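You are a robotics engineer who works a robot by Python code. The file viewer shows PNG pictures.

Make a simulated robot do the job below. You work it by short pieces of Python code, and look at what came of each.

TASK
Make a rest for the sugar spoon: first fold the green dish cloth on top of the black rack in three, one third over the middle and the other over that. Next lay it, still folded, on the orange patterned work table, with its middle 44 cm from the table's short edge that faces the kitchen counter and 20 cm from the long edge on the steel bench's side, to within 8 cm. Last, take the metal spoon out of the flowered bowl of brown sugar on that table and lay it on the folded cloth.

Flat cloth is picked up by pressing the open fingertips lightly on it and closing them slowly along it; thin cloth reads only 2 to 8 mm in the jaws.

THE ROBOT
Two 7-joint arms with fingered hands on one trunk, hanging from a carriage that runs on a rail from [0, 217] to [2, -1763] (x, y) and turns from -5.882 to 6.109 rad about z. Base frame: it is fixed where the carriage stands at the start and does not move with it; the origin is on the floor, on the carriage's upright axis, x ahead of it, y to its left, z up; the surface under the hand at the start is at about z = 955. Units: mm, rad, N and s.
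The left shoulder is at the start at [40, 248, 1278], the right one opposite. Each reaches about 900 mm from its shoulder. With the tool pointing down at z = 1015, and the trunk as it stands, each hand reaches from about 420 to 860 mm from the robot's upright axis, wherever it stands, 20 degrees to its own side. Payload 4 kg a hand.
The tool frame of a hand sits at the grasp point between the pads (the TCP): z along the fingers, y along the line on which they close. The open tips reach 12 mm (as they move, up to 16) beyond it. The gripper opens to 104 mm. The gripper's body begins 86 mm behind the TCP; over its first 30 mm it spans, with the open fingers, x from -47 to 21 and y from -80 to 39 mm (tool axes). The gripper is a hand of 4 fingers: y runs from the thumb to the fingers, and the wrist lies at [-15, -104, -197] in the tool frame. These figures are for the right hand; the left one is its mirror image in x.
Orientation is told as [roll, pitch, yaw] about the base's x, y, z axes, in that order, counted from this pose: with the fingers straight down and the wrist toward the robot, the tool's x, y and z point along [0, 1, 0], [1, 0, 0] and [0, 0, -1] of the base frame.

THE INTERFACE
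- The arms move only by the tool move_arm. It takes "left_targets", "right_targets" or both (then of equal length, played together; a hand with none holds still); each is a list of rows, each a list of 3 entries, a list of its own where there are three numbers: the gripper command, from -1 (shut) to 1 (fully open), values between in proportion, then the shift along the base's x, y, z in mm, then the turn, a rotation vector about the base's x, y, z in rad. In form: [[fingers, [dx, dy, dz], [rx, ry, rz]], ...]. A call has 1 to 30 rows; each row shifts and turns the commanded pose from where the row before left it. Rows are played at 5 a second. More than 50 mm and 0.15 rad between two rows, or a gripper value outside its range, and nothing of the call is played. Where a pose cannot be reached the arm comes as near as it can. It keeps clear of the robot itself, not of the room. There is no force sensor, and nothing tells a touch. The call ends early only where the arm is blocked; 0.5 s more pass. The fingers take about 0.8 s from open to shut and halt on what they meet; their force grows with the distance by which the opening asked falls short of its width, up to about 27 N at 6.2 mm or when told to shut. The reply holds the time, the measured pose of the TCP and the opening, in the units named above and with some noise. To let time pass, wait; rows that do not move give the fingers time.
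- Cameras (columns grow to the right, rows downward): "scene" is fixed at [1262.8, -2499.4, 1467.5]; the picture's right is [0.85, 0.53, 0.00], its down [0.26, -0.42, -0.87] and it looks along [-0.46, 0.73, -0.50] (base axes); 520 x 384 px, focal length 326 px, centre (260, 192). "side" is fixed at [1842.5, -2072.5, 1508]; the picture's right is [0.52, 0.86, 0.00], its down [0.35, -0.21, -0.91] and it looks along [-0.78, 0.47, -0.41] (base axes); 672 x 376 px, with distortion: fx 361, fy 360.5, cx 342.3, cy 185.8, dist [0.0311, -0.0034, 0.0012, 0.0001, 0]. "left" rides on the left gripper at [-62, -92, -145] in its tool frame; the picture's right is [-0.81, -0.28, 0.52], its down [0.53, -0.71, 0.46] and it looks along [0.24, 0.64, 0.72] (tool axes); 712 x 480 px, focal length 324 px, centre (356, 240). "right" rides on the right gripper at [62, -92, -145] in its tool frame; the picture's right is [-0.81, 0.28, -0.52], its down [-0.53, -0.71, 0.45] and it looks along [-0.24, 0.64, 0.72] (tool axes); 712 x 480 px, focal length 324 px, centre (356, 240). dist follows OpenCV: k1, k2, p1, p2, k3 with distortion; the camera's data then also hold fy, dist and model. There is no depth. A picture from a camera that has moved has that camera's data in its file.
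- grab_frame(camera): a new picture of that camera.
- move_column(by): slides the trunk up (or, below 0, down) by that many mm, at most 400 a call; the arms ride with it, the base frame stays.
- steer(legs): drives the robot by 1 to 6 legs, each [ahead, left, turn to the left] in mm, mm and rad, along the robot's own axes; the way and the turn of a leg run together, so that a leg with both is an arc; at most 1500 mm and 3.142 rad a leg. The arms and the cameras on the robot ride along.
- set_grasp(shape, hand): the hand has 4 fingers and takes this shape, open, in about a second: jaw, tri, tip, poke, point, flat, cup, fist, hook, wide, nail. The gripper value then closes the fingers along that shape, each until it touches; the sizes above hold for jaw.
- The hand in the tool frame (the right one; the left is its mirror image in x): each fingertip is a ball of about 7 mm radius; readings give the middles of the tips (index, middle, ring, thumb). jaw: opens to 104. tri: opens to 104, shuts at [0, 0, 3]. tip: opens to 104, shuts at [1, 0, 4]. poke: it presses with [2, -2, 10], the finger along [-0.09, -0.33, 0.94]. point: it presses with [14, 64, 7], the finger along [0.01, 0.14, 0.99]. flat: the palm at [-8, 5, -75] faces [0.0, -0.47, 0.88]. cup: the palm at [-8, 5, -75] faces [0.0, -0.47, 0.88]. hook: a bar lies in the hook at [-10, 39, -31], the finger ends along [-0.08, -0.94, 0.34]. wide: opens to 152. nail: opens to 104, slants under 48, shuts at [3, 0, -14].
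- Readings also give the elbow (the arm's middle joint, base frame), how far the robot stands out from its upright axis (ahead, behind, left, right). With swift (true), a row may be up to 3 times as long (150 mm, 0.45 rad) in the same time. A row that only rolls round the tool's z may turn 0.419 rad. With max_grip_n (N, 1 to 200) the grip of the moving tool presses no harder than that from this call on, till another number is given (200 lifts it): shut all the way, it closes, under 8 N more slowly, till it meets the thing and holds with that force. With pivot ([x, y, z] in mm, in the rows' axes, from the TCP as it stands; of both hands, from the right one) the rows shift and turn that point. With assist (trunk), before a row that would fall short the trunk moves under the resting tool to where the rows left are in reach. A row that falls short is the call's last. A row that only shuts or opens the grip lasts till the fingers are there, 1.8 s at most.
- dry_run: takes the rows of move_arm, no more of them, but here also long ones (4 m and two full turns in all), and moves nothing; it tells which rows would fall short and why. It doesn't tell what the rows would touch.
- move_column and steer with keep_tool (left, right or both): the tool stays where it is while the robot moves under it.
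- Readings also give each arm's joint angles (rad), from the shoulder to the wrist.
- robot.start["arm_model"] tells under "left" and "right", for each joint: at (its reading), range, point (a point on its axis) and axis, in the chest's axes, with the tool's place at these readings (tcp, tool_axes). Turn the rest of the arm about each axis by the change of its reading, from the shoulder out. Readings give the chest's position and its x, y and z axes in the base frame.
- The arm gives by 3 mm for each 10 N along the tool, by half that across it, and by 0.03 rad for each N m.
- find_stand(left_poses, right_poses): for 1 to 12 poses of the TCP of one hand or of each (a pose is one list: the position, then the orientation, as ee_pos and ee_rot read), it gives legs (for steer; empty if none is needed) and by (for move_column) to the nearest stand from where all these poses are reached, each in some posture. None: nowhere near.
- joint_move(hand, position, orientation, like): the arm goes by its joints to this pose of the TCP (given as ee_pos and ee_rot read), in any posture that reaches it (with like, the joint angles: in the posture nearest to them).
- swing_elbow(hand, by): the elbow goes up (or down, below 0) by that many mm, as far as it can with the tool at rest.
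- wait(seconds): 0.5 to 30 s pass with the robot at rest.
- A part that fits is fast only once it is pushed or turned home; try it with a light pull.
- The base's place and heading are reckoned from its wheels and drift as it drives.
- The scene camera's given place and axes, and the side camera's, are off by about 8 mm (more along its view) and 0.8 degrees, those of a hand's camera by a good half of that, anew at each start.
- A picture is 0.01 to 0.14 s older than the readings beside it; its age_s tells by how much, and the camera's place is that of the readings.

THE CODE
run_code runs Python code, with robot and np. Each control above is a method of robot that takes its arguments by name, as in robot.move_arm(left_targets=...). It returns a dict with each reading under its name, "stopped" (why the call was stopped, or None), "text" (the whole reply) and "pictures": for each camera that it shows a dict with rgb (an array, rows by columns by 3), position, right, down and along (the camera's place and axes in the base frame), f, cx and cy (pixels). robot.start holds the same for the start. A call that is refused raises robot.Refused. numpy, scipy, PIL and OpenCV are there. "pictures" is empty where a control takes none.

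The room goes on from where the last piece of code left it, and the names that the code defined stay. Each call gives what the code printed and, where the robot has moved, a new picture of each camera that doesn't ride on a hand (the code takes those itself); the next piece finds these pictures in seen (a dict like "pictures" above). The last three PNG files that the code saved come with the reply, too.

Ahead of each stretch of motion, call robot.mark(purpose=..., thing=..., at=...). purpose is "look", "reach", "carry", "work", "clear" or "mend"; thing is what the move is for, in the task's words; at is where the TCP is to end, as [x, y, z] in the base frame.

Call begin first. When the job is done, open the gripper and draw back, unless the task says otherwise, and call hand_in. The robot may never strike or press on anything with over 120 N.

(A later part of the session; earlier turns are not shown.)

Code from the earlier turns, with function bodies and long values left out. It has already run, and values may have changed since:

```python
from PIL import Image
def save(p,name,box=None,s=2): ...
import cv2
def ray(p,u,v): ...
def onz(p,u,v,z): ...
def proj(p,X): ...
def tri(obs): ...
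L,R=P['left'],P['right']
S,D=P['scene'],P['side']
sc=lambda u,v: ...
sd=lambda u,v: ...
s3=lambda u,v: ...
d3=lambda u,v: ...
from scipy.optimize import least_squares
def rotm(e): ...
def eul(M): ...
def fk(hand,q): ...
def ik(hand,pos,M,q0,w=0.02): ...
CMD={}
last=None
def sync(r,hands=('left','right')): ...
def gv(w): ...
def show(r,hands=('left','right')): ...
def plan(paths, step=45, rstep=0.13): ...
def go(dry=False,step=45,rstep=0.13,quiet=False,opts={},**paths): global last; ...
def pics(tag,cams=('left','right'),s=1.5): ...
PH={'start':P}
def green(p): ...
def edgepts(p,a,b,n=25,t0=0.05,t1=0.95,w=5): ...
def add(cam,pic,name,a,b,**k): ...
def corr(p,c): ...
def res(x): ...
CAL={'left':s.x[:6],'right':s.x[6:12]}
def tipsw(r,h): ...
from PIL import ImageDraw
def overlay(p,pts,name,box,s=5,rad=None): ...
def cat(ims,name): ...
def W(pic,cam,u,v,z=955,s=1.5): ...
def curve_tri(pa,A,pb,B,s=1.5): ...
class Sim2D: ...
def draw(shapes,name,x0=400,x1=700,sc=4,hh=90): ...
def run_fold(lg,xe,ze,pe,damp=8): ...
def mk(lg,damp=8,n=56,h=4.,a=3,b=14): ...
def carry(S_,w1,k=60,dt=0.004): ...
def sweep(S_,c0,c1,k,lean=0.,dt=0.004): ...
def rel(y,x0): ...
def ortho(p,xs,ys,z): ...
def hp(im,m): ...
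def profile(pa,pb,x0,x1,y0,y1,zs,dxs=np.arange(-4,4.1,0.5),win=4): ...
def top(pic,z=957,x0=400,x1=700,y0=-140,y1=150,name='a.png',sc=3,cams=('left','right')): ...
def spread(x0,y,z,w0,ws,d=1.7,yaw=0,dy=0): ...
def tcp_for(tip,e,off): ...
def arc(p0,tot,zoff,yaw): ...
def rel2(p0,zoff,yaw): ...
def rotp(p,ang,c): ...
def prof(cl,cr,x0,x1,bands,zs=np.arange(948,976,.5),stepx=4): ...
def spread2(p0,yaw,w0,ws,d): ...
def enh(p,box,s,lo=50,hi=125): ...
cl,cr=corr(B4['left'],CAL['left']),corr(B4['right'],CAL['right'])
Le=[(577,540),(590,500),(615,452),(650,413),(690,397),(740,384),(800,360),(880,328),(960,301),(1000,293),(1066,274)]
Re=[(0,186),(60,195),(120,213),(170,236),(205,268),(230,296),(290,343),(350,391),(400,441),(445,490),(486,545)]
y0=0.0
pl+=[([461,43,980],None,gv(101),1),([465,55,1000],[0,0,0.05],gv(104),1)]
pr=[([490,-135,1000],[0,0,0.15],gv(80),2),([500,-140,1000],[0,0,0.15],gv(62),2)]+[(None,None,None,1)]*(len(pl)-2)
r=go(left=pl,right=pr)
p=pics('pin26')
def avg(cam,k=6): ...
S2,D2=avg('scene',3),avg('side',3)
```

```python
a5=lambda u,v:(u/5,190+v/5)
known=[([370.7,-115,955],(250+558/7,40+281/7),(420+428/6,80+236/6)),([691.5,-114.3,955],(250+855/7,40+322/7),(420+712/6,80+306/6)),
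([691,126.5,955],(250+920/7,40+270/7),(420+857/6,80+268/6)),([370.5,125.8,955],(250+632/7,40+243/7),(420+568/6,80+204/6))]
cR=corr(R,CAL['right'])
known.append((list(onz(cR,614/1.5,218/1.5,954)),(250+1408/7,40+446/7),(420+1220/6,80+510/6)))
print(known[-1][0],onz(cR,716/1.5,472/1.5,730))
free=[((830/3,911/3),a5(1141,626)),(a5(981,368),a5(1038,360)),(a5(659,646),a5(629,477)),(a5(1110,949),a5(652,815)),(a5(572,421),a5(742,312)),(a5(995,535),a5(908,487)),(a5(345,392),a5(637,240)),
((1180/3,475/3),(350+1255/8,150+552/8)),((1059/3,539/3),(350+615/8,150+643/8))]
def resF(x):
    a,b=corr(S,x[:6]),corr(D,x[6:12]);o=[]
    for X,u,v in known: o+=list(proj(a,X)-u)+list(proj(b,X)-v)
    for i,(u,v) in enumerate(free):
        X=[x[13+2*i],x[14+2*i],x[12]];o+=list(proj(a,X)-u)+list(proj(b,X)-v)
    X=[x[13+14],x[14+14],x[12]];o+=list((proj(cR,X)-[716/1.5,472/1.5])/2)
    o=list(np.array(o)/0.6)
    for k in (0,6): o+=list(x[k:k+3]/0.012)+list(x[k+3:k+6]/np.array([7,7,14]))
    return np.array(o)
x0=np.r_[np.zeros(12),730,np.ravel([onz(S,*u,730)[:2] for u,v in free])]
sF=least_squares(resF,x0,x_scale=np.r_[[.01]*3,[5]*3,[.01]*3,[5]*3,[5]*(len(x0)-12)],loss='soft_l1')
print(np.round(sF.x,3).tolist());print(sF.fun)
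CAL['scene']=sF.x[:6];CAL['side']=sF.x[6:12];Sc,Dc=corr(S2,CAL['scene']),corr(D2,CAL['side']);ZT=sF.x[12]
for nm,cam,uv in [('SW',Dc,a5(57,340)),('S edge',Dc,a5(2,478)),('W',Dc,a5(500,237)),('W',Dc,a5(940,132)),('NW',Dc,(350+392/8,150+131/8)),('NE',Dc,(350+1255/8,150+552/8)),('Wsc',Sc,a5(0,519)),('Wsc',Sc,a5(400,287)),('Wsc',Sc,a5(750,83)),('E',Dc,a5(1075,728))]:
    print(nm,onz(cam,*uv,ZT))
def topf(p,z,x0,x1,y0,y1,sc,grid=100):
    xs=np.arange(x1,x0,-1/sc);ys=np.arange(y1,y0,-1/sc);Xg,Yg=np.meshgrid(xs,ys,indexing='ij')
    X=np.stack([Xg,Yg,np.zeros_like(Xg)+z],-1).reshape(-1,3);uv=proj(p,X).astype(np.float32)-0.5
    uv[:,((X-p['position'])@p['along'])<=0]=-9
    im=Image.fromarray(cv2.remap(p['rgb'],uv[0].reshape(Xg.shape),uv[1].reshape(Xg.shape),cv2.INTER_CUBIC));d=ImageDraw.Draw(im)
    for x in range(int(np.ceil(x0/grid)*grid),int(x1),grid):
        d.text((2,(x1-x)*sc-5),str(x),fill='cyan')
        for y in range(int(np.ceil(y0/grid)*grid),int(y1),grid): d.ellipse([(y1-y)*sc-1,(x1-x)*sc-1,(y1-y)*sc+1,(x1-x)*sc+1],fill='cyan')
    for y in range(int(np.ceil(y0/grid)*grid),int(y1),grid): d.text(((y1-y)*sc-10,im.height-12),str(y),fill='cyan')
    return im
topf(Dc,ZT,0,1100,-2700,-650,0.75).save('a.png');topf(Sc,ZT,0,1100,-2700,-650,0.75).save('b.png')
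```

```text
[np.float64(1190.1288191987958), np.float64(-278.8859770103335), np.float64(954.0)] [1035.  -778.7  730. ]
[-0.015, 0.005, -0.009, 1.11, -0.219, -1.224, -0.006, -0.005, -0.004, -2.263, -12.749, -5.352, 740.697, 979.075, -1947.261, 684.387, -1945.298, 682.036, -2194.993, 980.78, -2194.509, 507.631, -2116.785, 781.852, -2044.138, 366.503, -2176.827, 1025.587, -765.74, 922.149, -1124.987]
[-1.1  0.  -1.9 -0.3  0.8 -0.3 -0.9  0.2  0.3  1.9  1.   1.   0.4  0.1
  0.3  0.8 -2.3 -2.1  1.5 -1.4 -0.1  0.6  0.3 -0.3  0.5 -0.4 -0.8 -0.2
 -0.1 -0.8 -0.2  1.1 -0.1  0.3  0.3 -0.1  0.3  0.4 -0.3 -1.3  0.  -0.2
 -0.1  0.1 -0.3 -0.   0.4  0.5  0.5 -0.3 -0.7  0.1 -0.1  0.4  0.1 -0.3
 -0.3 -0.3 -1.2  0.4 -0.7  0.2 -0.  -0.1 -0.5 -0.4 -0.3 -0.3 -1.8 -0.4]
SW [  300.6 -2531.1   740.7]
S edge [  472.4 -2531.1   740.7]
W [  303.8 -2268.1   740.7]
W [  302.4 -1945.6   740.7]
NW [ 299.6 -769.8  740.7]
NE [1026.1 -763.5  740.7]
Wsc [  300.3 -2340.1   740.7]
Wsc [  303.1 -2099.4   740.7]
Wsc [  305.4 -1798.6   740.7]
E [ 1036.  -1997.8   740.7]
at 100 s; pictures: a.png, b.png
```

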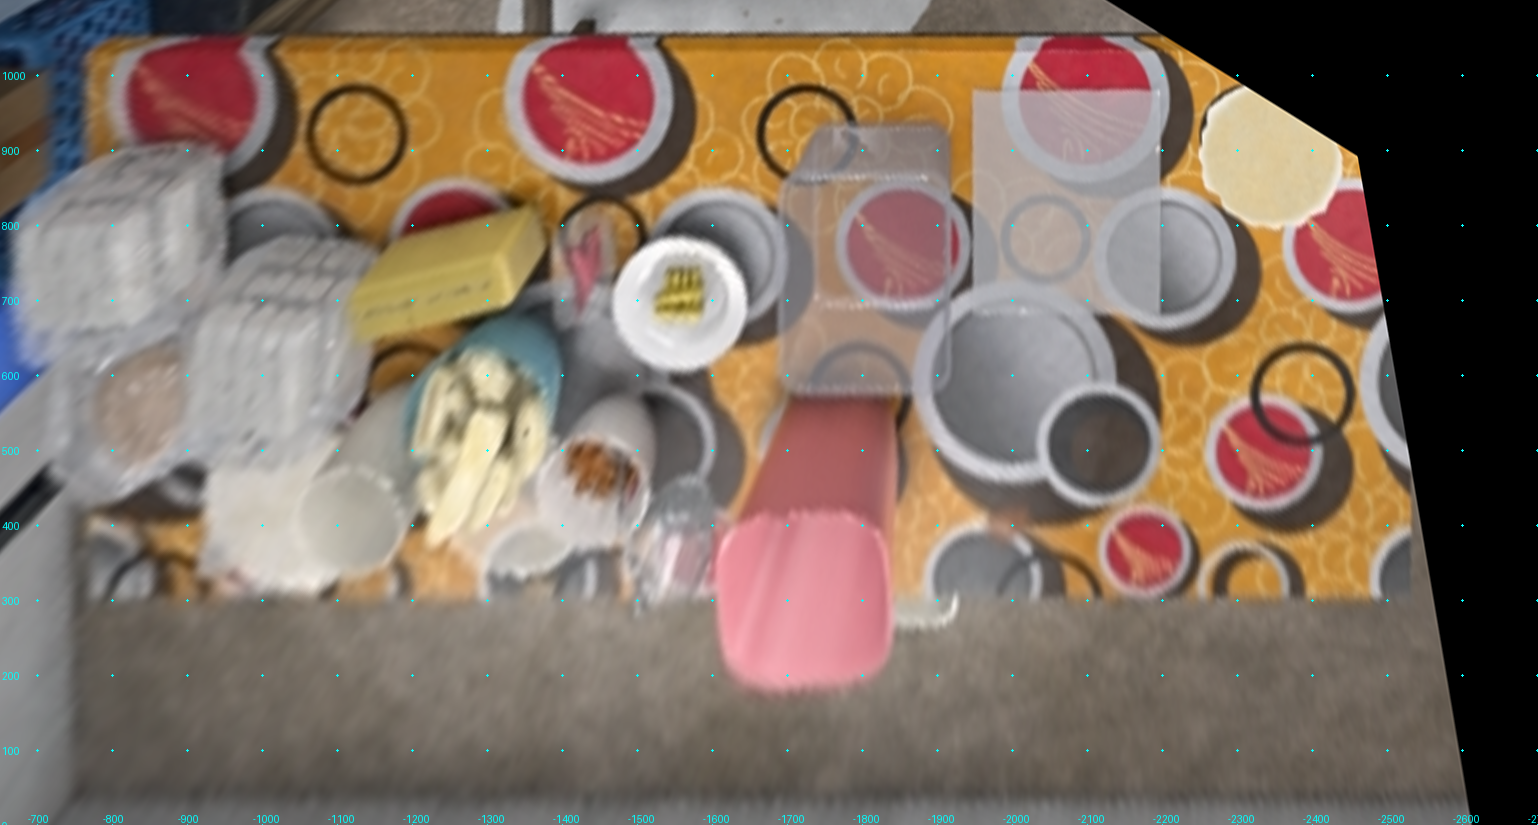

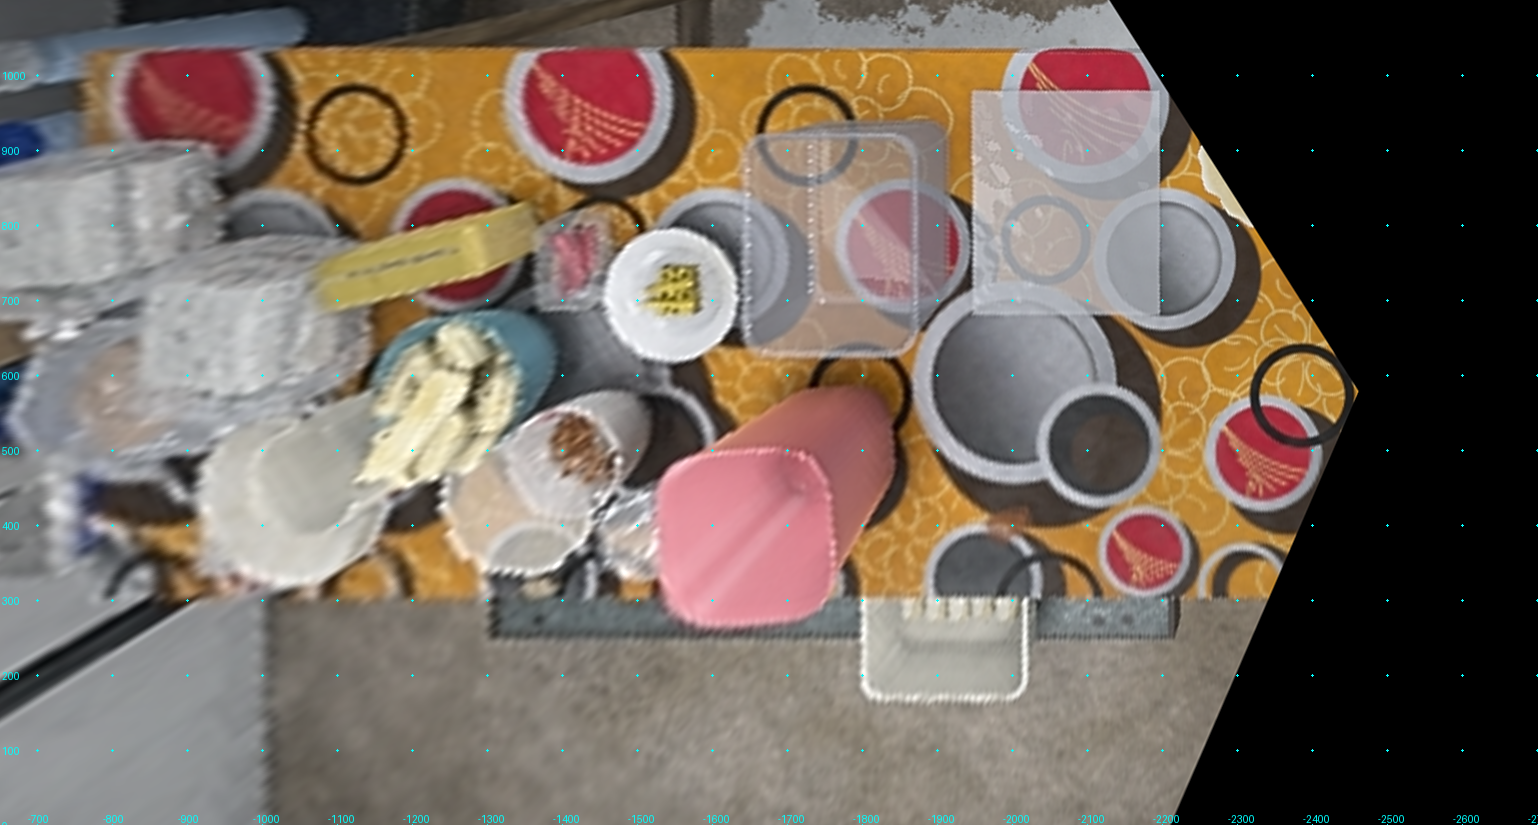

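```python
robot.mark(purpose='reach',thing='folded green dish cloth',at=[497,96,967])
pl=[([490,90,992],[0,-0.01,0.08],gv(62),2),([497,96,980],[0,-0.011,0.08],gv(52),2),(None,None,None,1),([497,96,967],None,None,2)]
pr=[([512,-105,990],[0,0,0.11],gv(57),2),([514,-96,978],[0,-0.004,0.1],gv(52),2),(None,None,None,1),([514,-96,963.5],None,None,2)]
r=go(left=pl,right=pr)
print(tipsw(r,'left'),tipsw(r,'right'))
p=pics('pick0');top(p,x0=400,x1=600,sc=3)
```

```text
t 102.9 stopped None base [-1.9, 0.1, -0.0] chest [0.1, -0.4, 1427.6]
left [496.2, 95.8, 968.4] [0.0, -0.008, 0.081] w 50.3 cmd [497.  96. 967.] elbow [137.7, 347.9, 1132.3] 
   tips [[-6.0, 30.4, 3.0], [11.5, 31.0, 2.8], [27.6, 33.3, 0.1], [0.6, -32.9, 3.8]] q [0.244, 0.377, -0.761, 1.834, -0.065, -1.323, 0.913]
right [517.1, -95.0, 968.4] [0.003, -0.012, 0.101] w 51.2 cmd [514.  -96.  963.5] elbow [192.3, -398.7, 1182.8] 
   tips [[6.5, 30.6, 4.2], [-11.4, 31.6, 2.8], [-27.2, 33.4, 0.5], [0.1, -33.9, 2.5]] q [0.499, 0.557, -1.018, 1.784, 0.185, -1.171, 0.96]
[[527.   92.3 965.6]
 [526.2 109.8 965.8]
 [527.2 126.  968.6]
 [463.4  93.7 964.3]] [[ 546.9  -85.4  964.6]
 [ 549.7 -103.1  965.9]
 [ 553.1 -118.7  968.2]
 [ 483.4  -98.3  965.5]]
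at 103 s; pictures: scene, side, left.png, right.png, a.png
```

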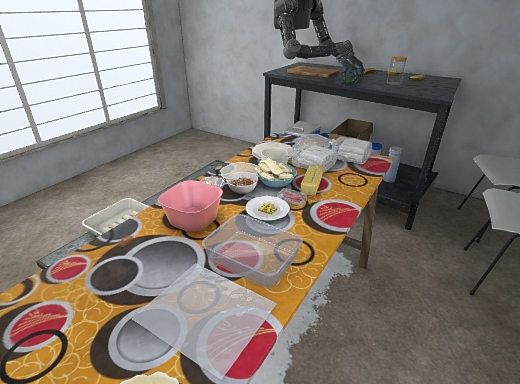

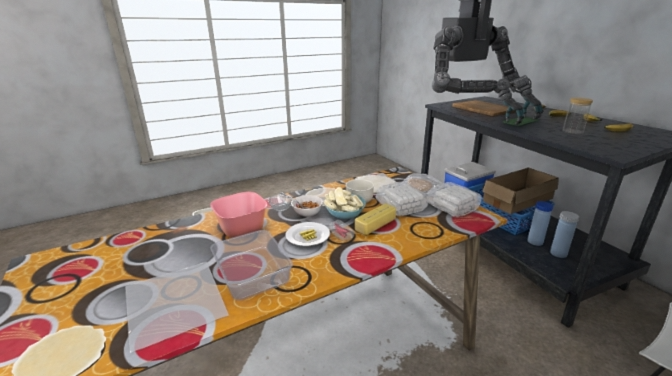

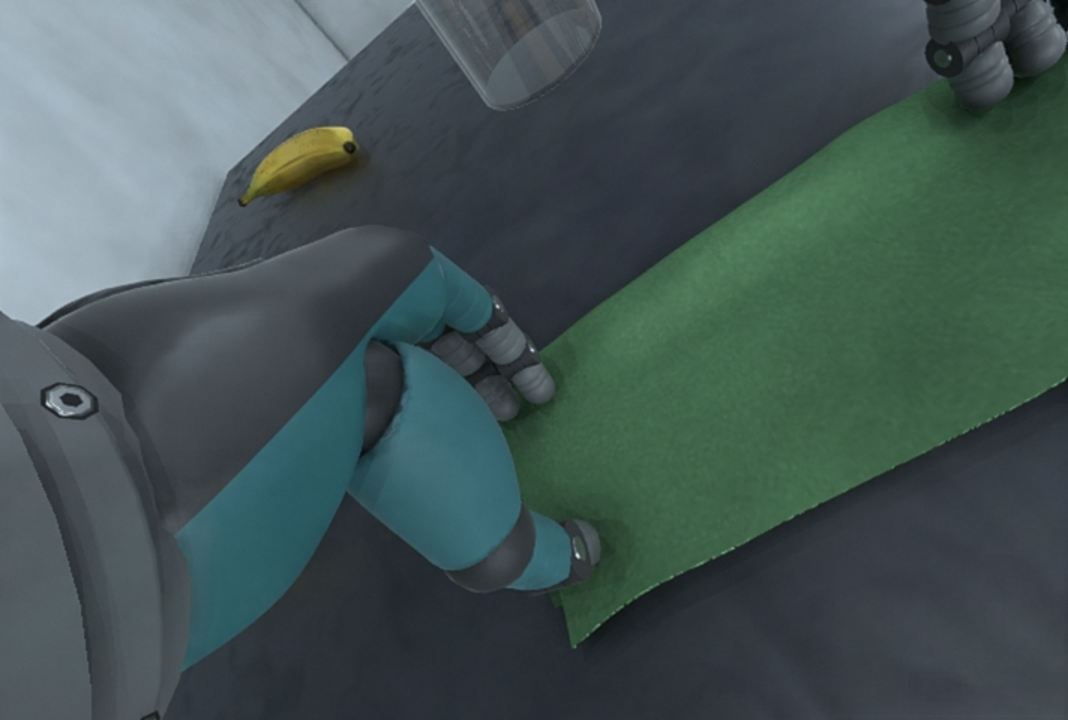

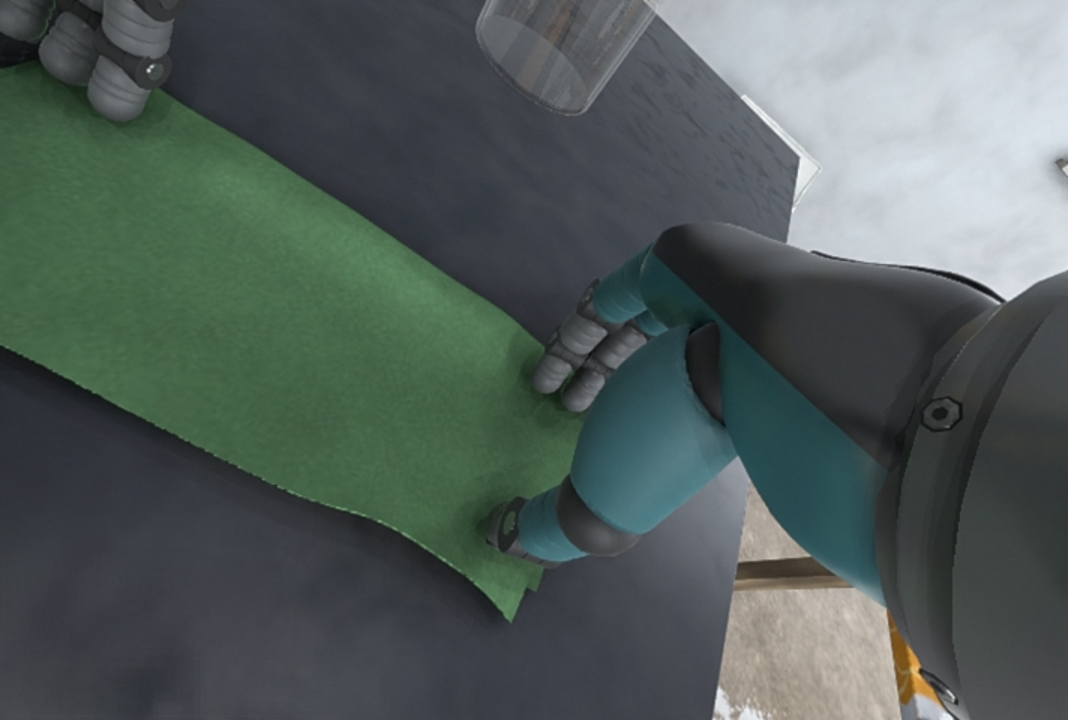

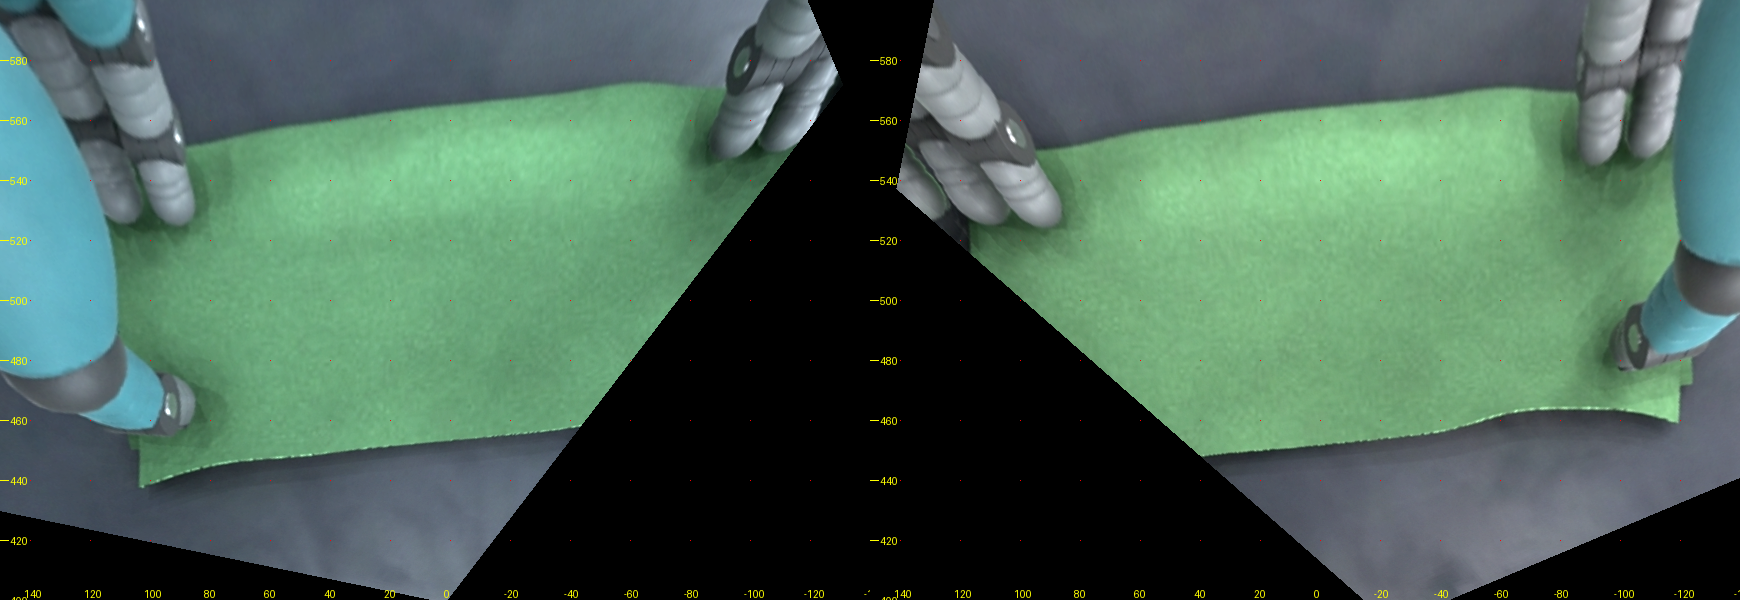

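```python
r=go(left=[(None,[0,-0.004,0.08],-1,9),(None,None,-1,1)],right=[(None,[0,0.0,0.1],-1,9),(None,None,-1,1)],opts={'max_grip_n':20})
print(tipsw(r,'left'),tipsw(r,'right'))
p=pics('pick1');save(seen['side'],'a.png',box=(480,95,560,140),s=14)
```

```text
t 108.0 stopped None base [-1.9, 0.1, -0.0] chest [0.2, -0.4, 1427.5]
left [495.4, 95.3, 969.1] [0.0, -0.006, 0.079] w 10.7 cmd [497.  96. 967.] elbow [136.5, 343.3, 1133.4] 
   tips [[-4.9, 10.6, 2.8], [11.5, 11.9, 2.9], [27.3, 7.8, -0.3], [-1.0, -2.3, 0.2]] q [0.246, 0.375, -0.761, 1.831, -0.061, -1.323, 0.909]
right [516.3, -95.8, 966.9] [-0.001, -0.005, 0.101] w 9.1 cmd [514.  -96.  963.5] elbow [194.0, -397.2, 1182.0] 
   tips [[6.5, 10.5, 3.4], [-11.0, 8.6, 2.2], [-27.0, 8.0, 1.1], [0.5, -2.2, 0.0]] q [0.499, 0.555, -1.018, 1.78, 0.188, -1.173, 0.958]
[[506.4  91.3 966.4]
 [506.4 107.7 966.3]
 [501.  123.1 969.4]
 [493.2  94.1 968.9]] [[ 526.1  -88.3  963.5]
 [ 526.  -105.9  964.8]
 [ 527.  -121.9  965.9]
 [ 514.1  -95.5  966.9]]
at 108 s; pictures: scene, side, left.png, right.png, a.png
```

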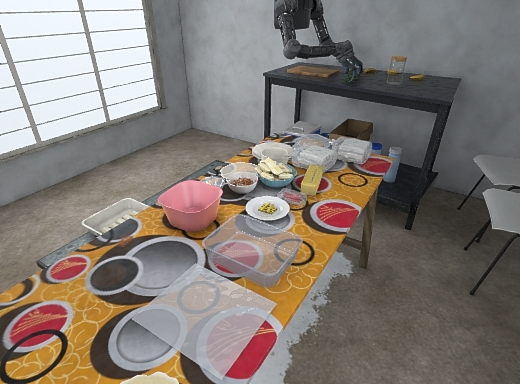

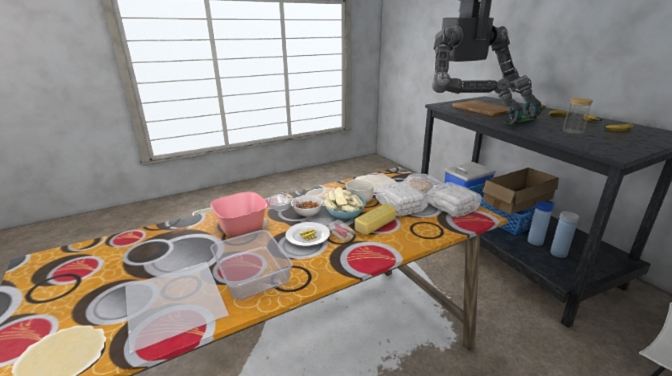

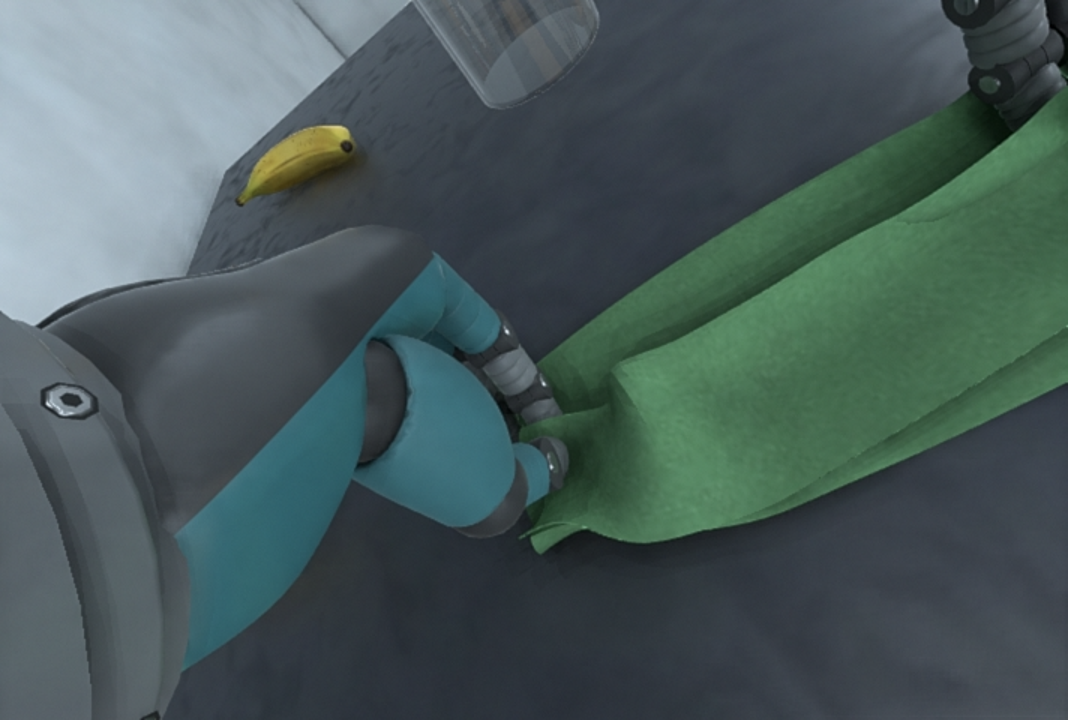

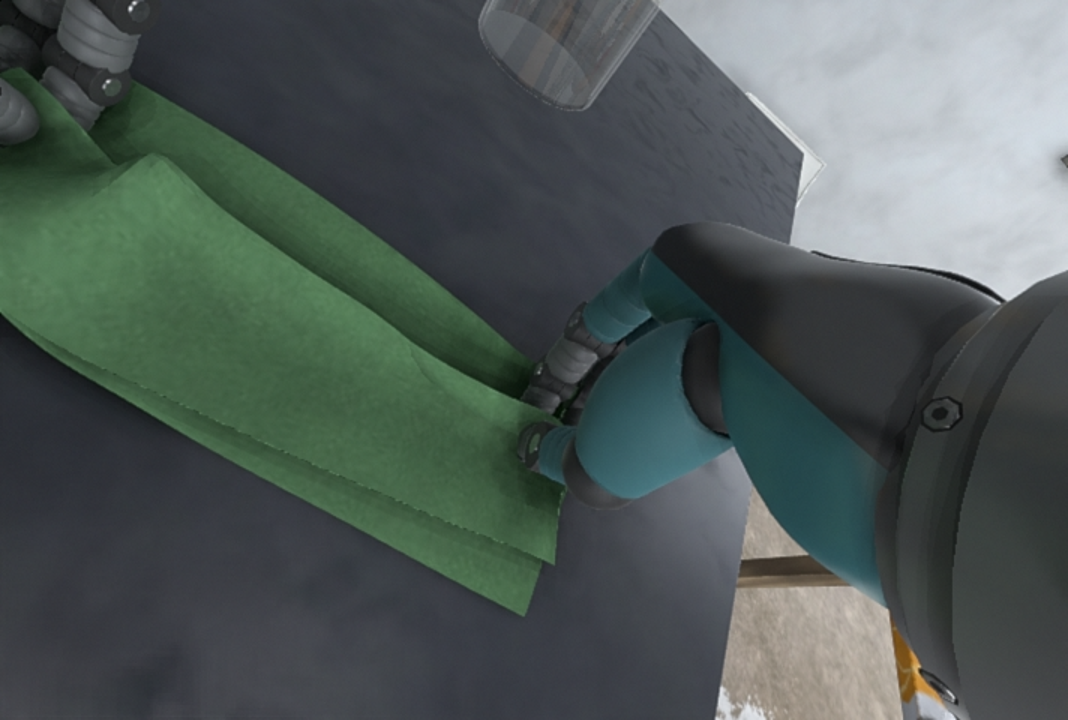

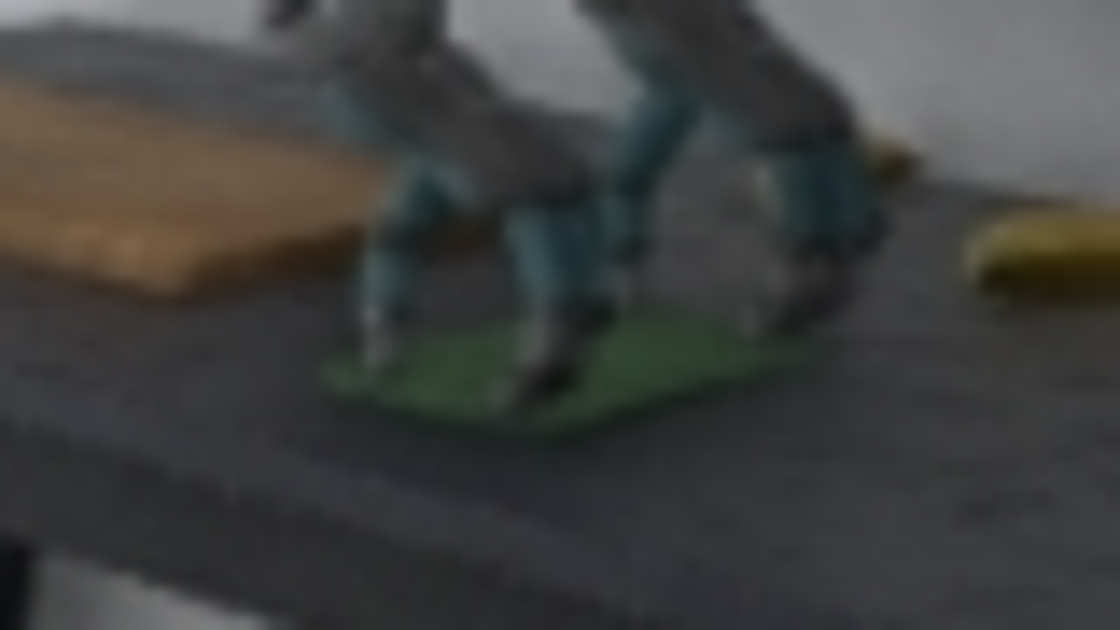

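```python
K=PH['pick1']
print('R first fold',W(K,'right',525,615,957),W(K,'right',300,493,957),W(K,'right',100,383,957),'top edge',W(K,'right',555,563,960),W(K,'right',300,462,962))
print('far',W(K,'right',530,368,958),W(K,'right',350,215,960),W(K,'right',135,80,960),W(K,'left',968,92,958),W(K,'left',540,362,958))
print('L',W(K,'left',540,553,958),W(K,'left',521,538,962),W(K,'left',640,543,958))
top(K,x0=420,x1=600,sc=3)
s_=robot.grab_frame(camera='side')['pictures']['side'];save(s_,'b.png',box=(480,95,560,140),s=14)
save(K['right'],'c.png',box=(260,220,420,420),s=6)
```

```text
R first fold [ 464.3 -121.8  957. ] [457.8 -40.7 957. ] [453.4  17.6 957. ] top edge [ 483.6 -124.2  960. ] [463.3 -35.3 962. ]
far [550.9 -82.5 958. ] [554.5  13.7 960. ] [541.6  95.2 960. ] [556. -89. 958.] [544.1  88.3 958. ]
L [468.4 107.5 958. ] [474.4 111.6 962. ] [459.1  72.3 958. ]
at 108 s; pictures: a.png, b.png, c.png
```

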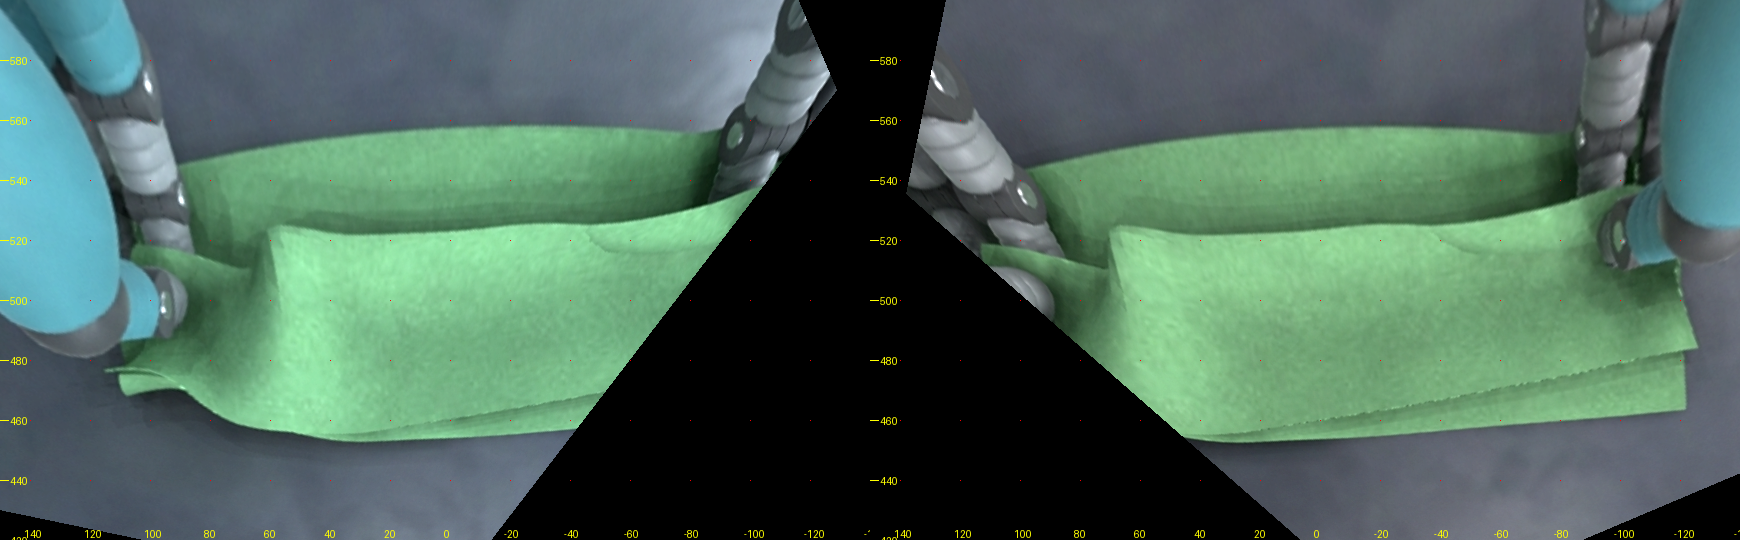

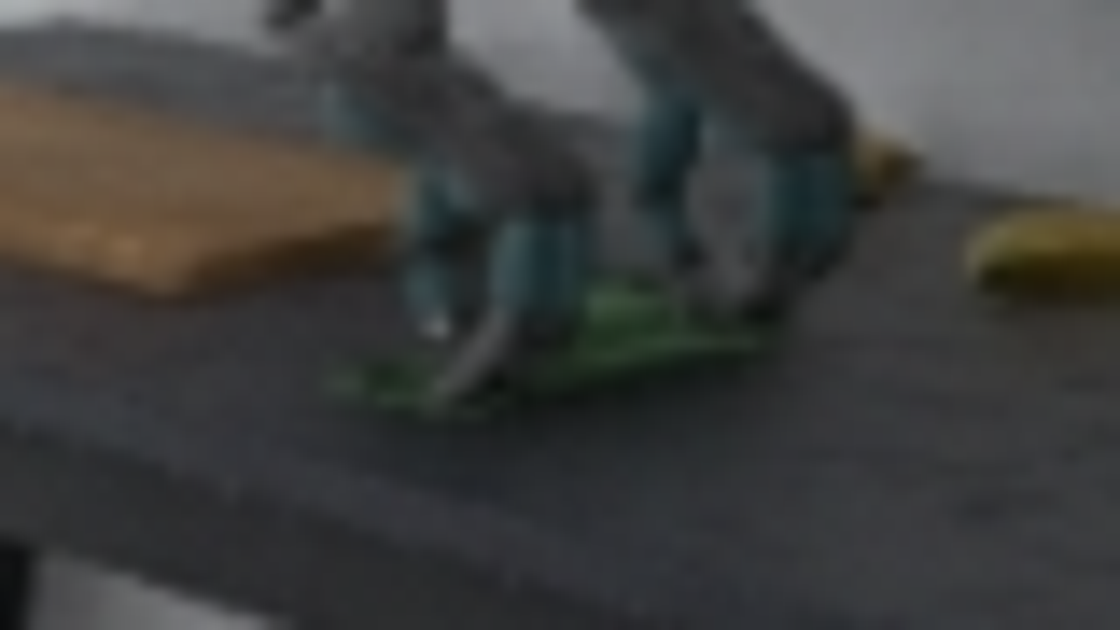

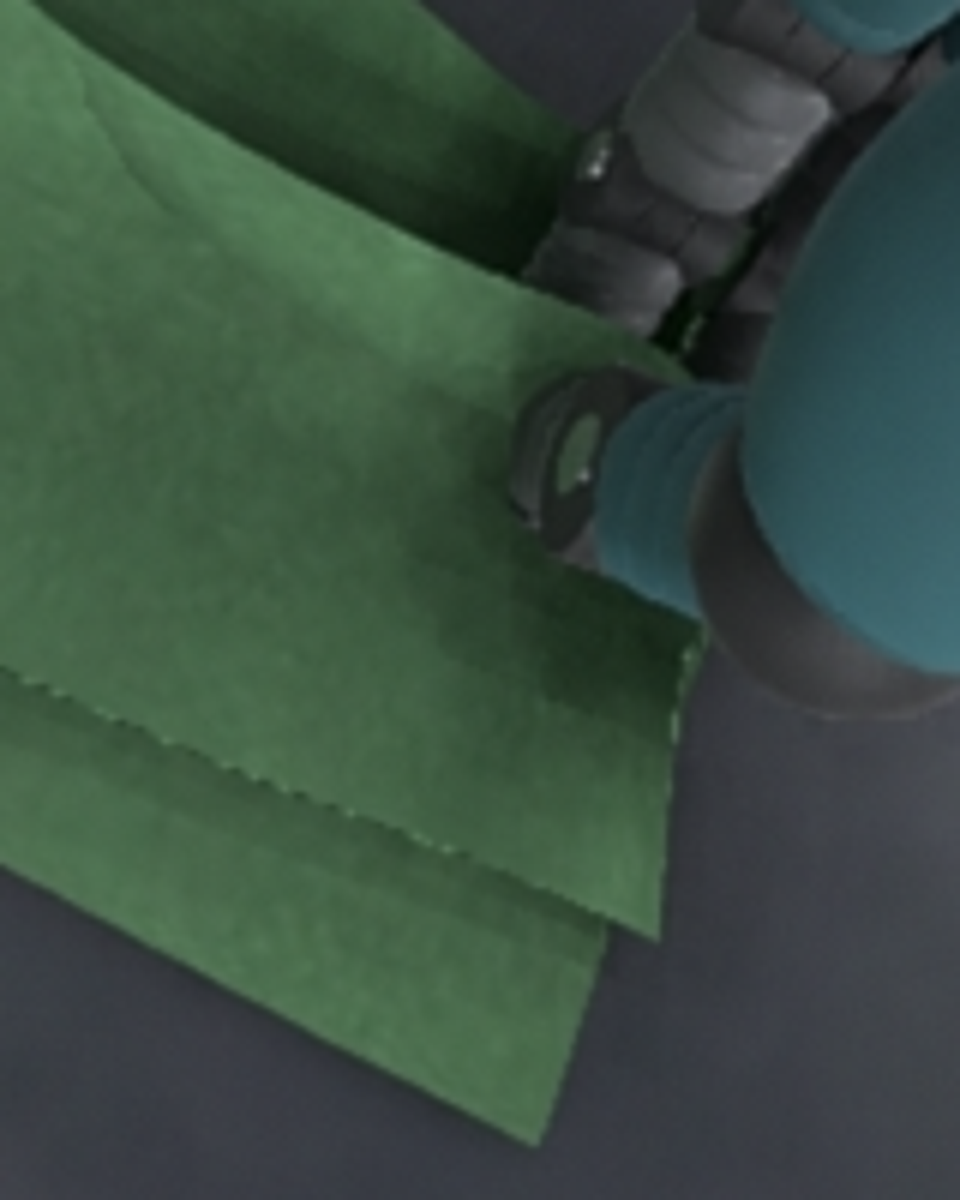

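```python
robot.mark(purpose='mend',thing='folded green dish cloth',at=[497,96,992])
pl=[(None,None,gv(w),1) for w in range(8,57,6)]+[([497,96,977],None,gv(60),1),([499,80,995],None,gv(64),1)]
pr=[(None,None,gv(w),1) for w in range(8,57,6)]+[([514,-96,974],None,gv(60),1),([514,-115,993],None,gv(64),1)]
r=go(left=pl,right=pr,opts={'max_grip_n':200})
p=pics('flat2');top(p,x0=400,x1=600,sc=3)
```

```text
t 114.3 stopped None base [-1.9, 0.1, -0.0] chest [-0.3, -0.1, 1427.3]
left [496.6, 77.8, 993.1] [-0.003, 0.002, 0.078] w 62.3 cmd [499.  80. 995.] elbow [147.6, 335.5, 1133.1] 
   tips [[-5.8, 39.8, 4.0], [11.0, 38.6, 4.1], [27.7, 39.8, 0.2], [0.0, -39.3, 3.2]] q [0.278, 0.335, -0.763, 1.861, -0.056, -1.403, 0.895]
right [514.1, -113.8, 994.1] [0.0, -0.005, 0.101] w 63.5 cmd [ 514. -115.  993.] elbow [189.5, -414.4, 1194.4] 
   tips [[5.8, 39.2, 4.1], [-11.4, 39.1, 4.3], [-27.8, 39.5, 0.4], [0.1, -40.3, 3.2]] q [0.506, 0.616, -0.981, 1.861, 0.248, -1.213, 0.932]
at 114 s; pictures: scene, side, left.png, right.png, a.png
```

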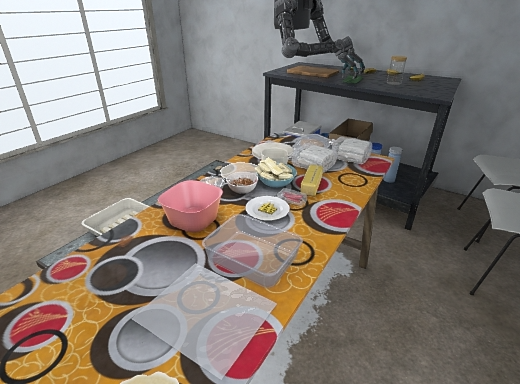

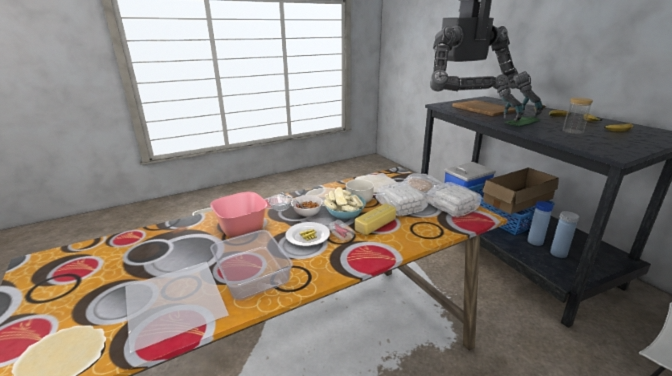

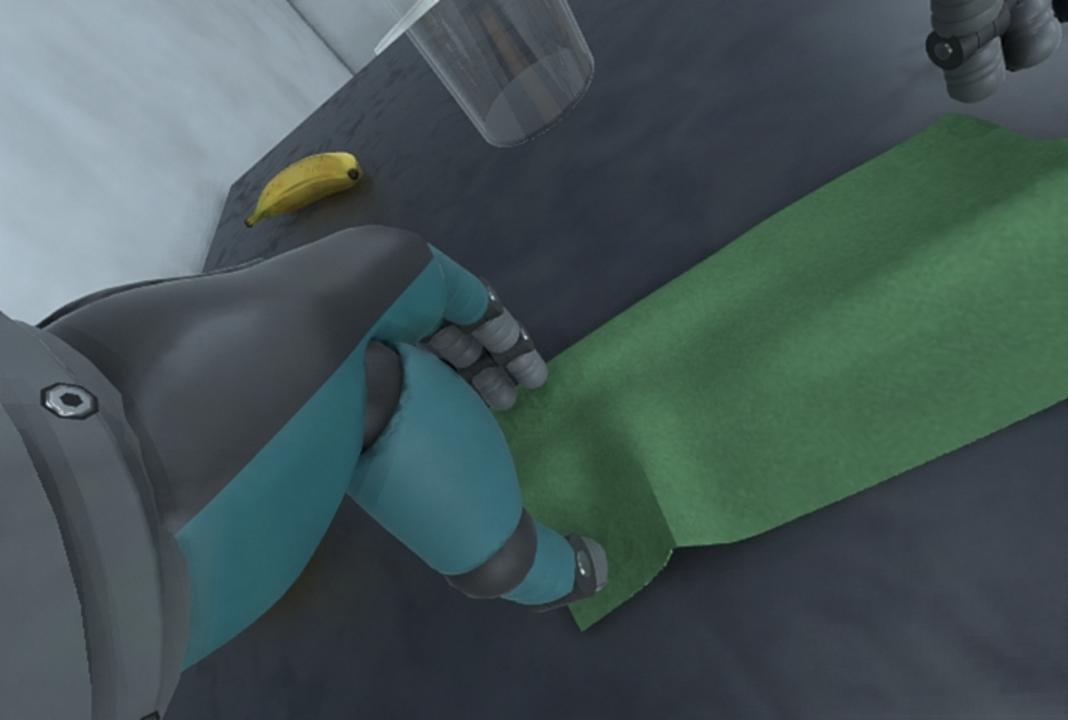

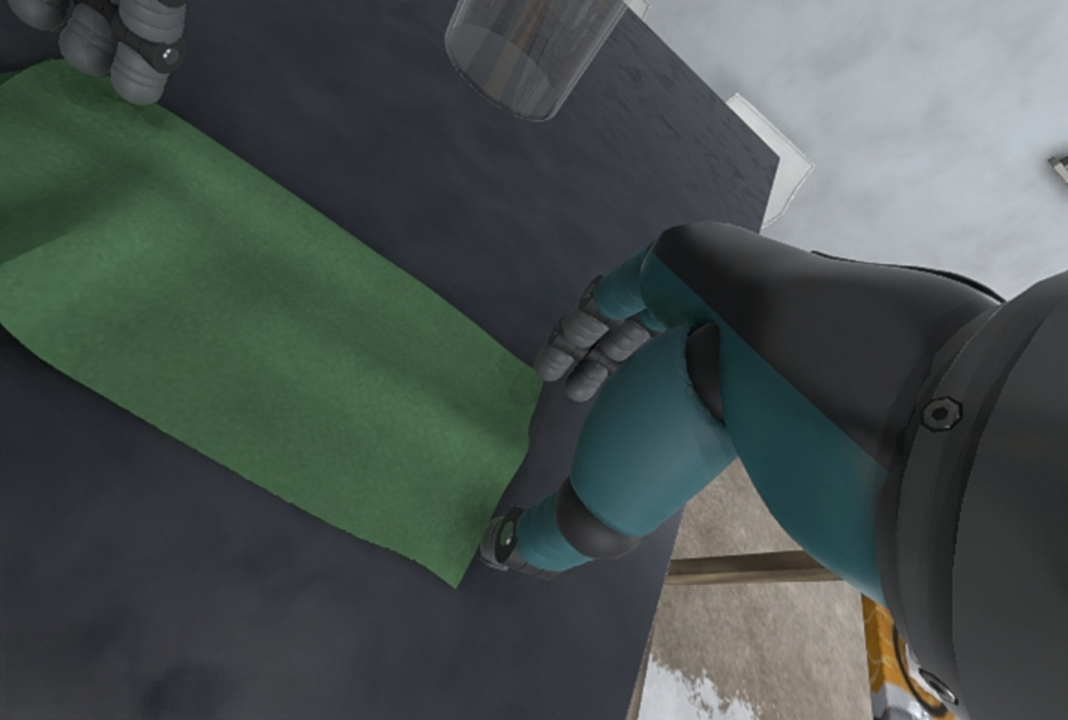

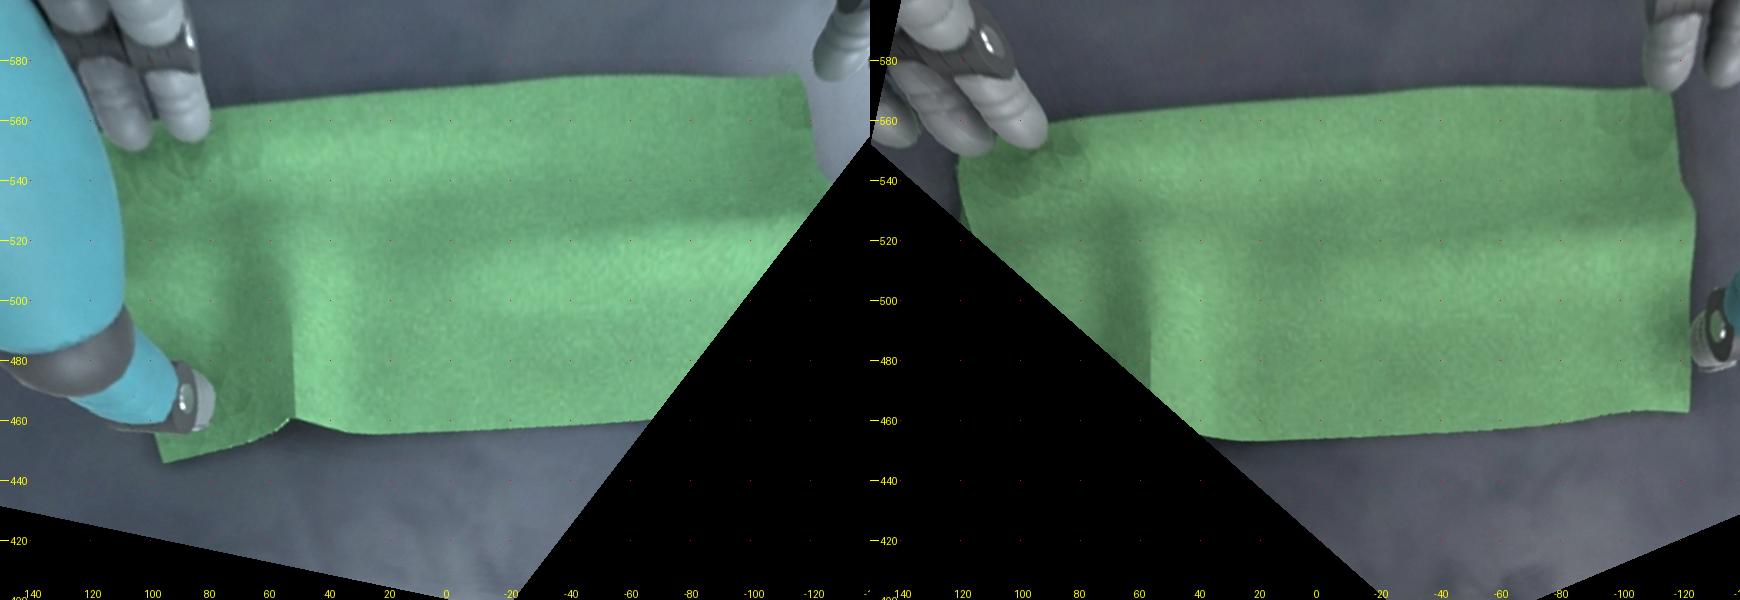

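```python
print(CMD)
pics('s0',['left','right'])
print(last['text'][:2500])
```

```text
{'left': {'p': array([499.,  80., 995.]), 'M': array([[-0.1,  1. ,  0. ],
       [ 1. ,  0.1,  0. ],
       [ 0. ,  0. , -1. ]]), 'g': 0.23076923076923084}, 'right': {'p': array([ 514., -115.,  993.]), 'M': array([[-0.1,  1. ,  0. ],
       [ 1. ,  0.1,  0. ],
       [ 0. ,  0. , -1. ]]), 'g': 0.23076923076923084}}
t: 114.3
left_ee_pos: [496.6, 77.8, 993.1]
left_ee_rot: [-0.003, 0.002, 0.078]
left_gripper_width: 62.3
left_shape: jaw
left_fingertips: [[-5.8, 39.8, 4.0], [11.0, 38.6, 4.1], [27.7, 39.8, 0.2], [0.0, -39.3, 3.2]]
left_joint angles: [0.278, 0.335, -0.763, 1.861, -0.056, -1.403, 0.895]
left_elbow: [147.6, 335.5, 1133.1]
right_ee_pos: [514.1, -113.8, 994.1]
right_ee_rot: [0.0, -0.005, 0.101]
right_gripper_width: 63.5
right_shape: jaw
right_fingertips: [[5.8, 39.2, 4.1], [-11.4, 39.1, 4.3], [-27.8, 39.5, 0.4], [0.1, -40.3, 3.2]]
right_joint angles: [0.506, 0.616, -0.981, 1.861, 0.248, -1.213, 0.932]
right_elbow: [189.5, -414.4, 1194.4]
left joints allow a turn about the tool's z of: [4.014, -1.222]
right joints allow a turn about the tool's z of: [1.571, -3.665]
trunk travel left (down, up): [-550.0, 213.0]
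robot x, y, heading: [-1.9, 0.1, -0.0]
stands out: [585.0, 94.0, 410.0, 494.0]
chest position: [-0.3, -0.1, 1427.3]
chest axes: [[1.0, 0.0, -0.0001], [0.0, 1.0, 0.0003], [0.0001, -0.0003, 1.0]]
at 114 s; pictures: left.png, right.png
```

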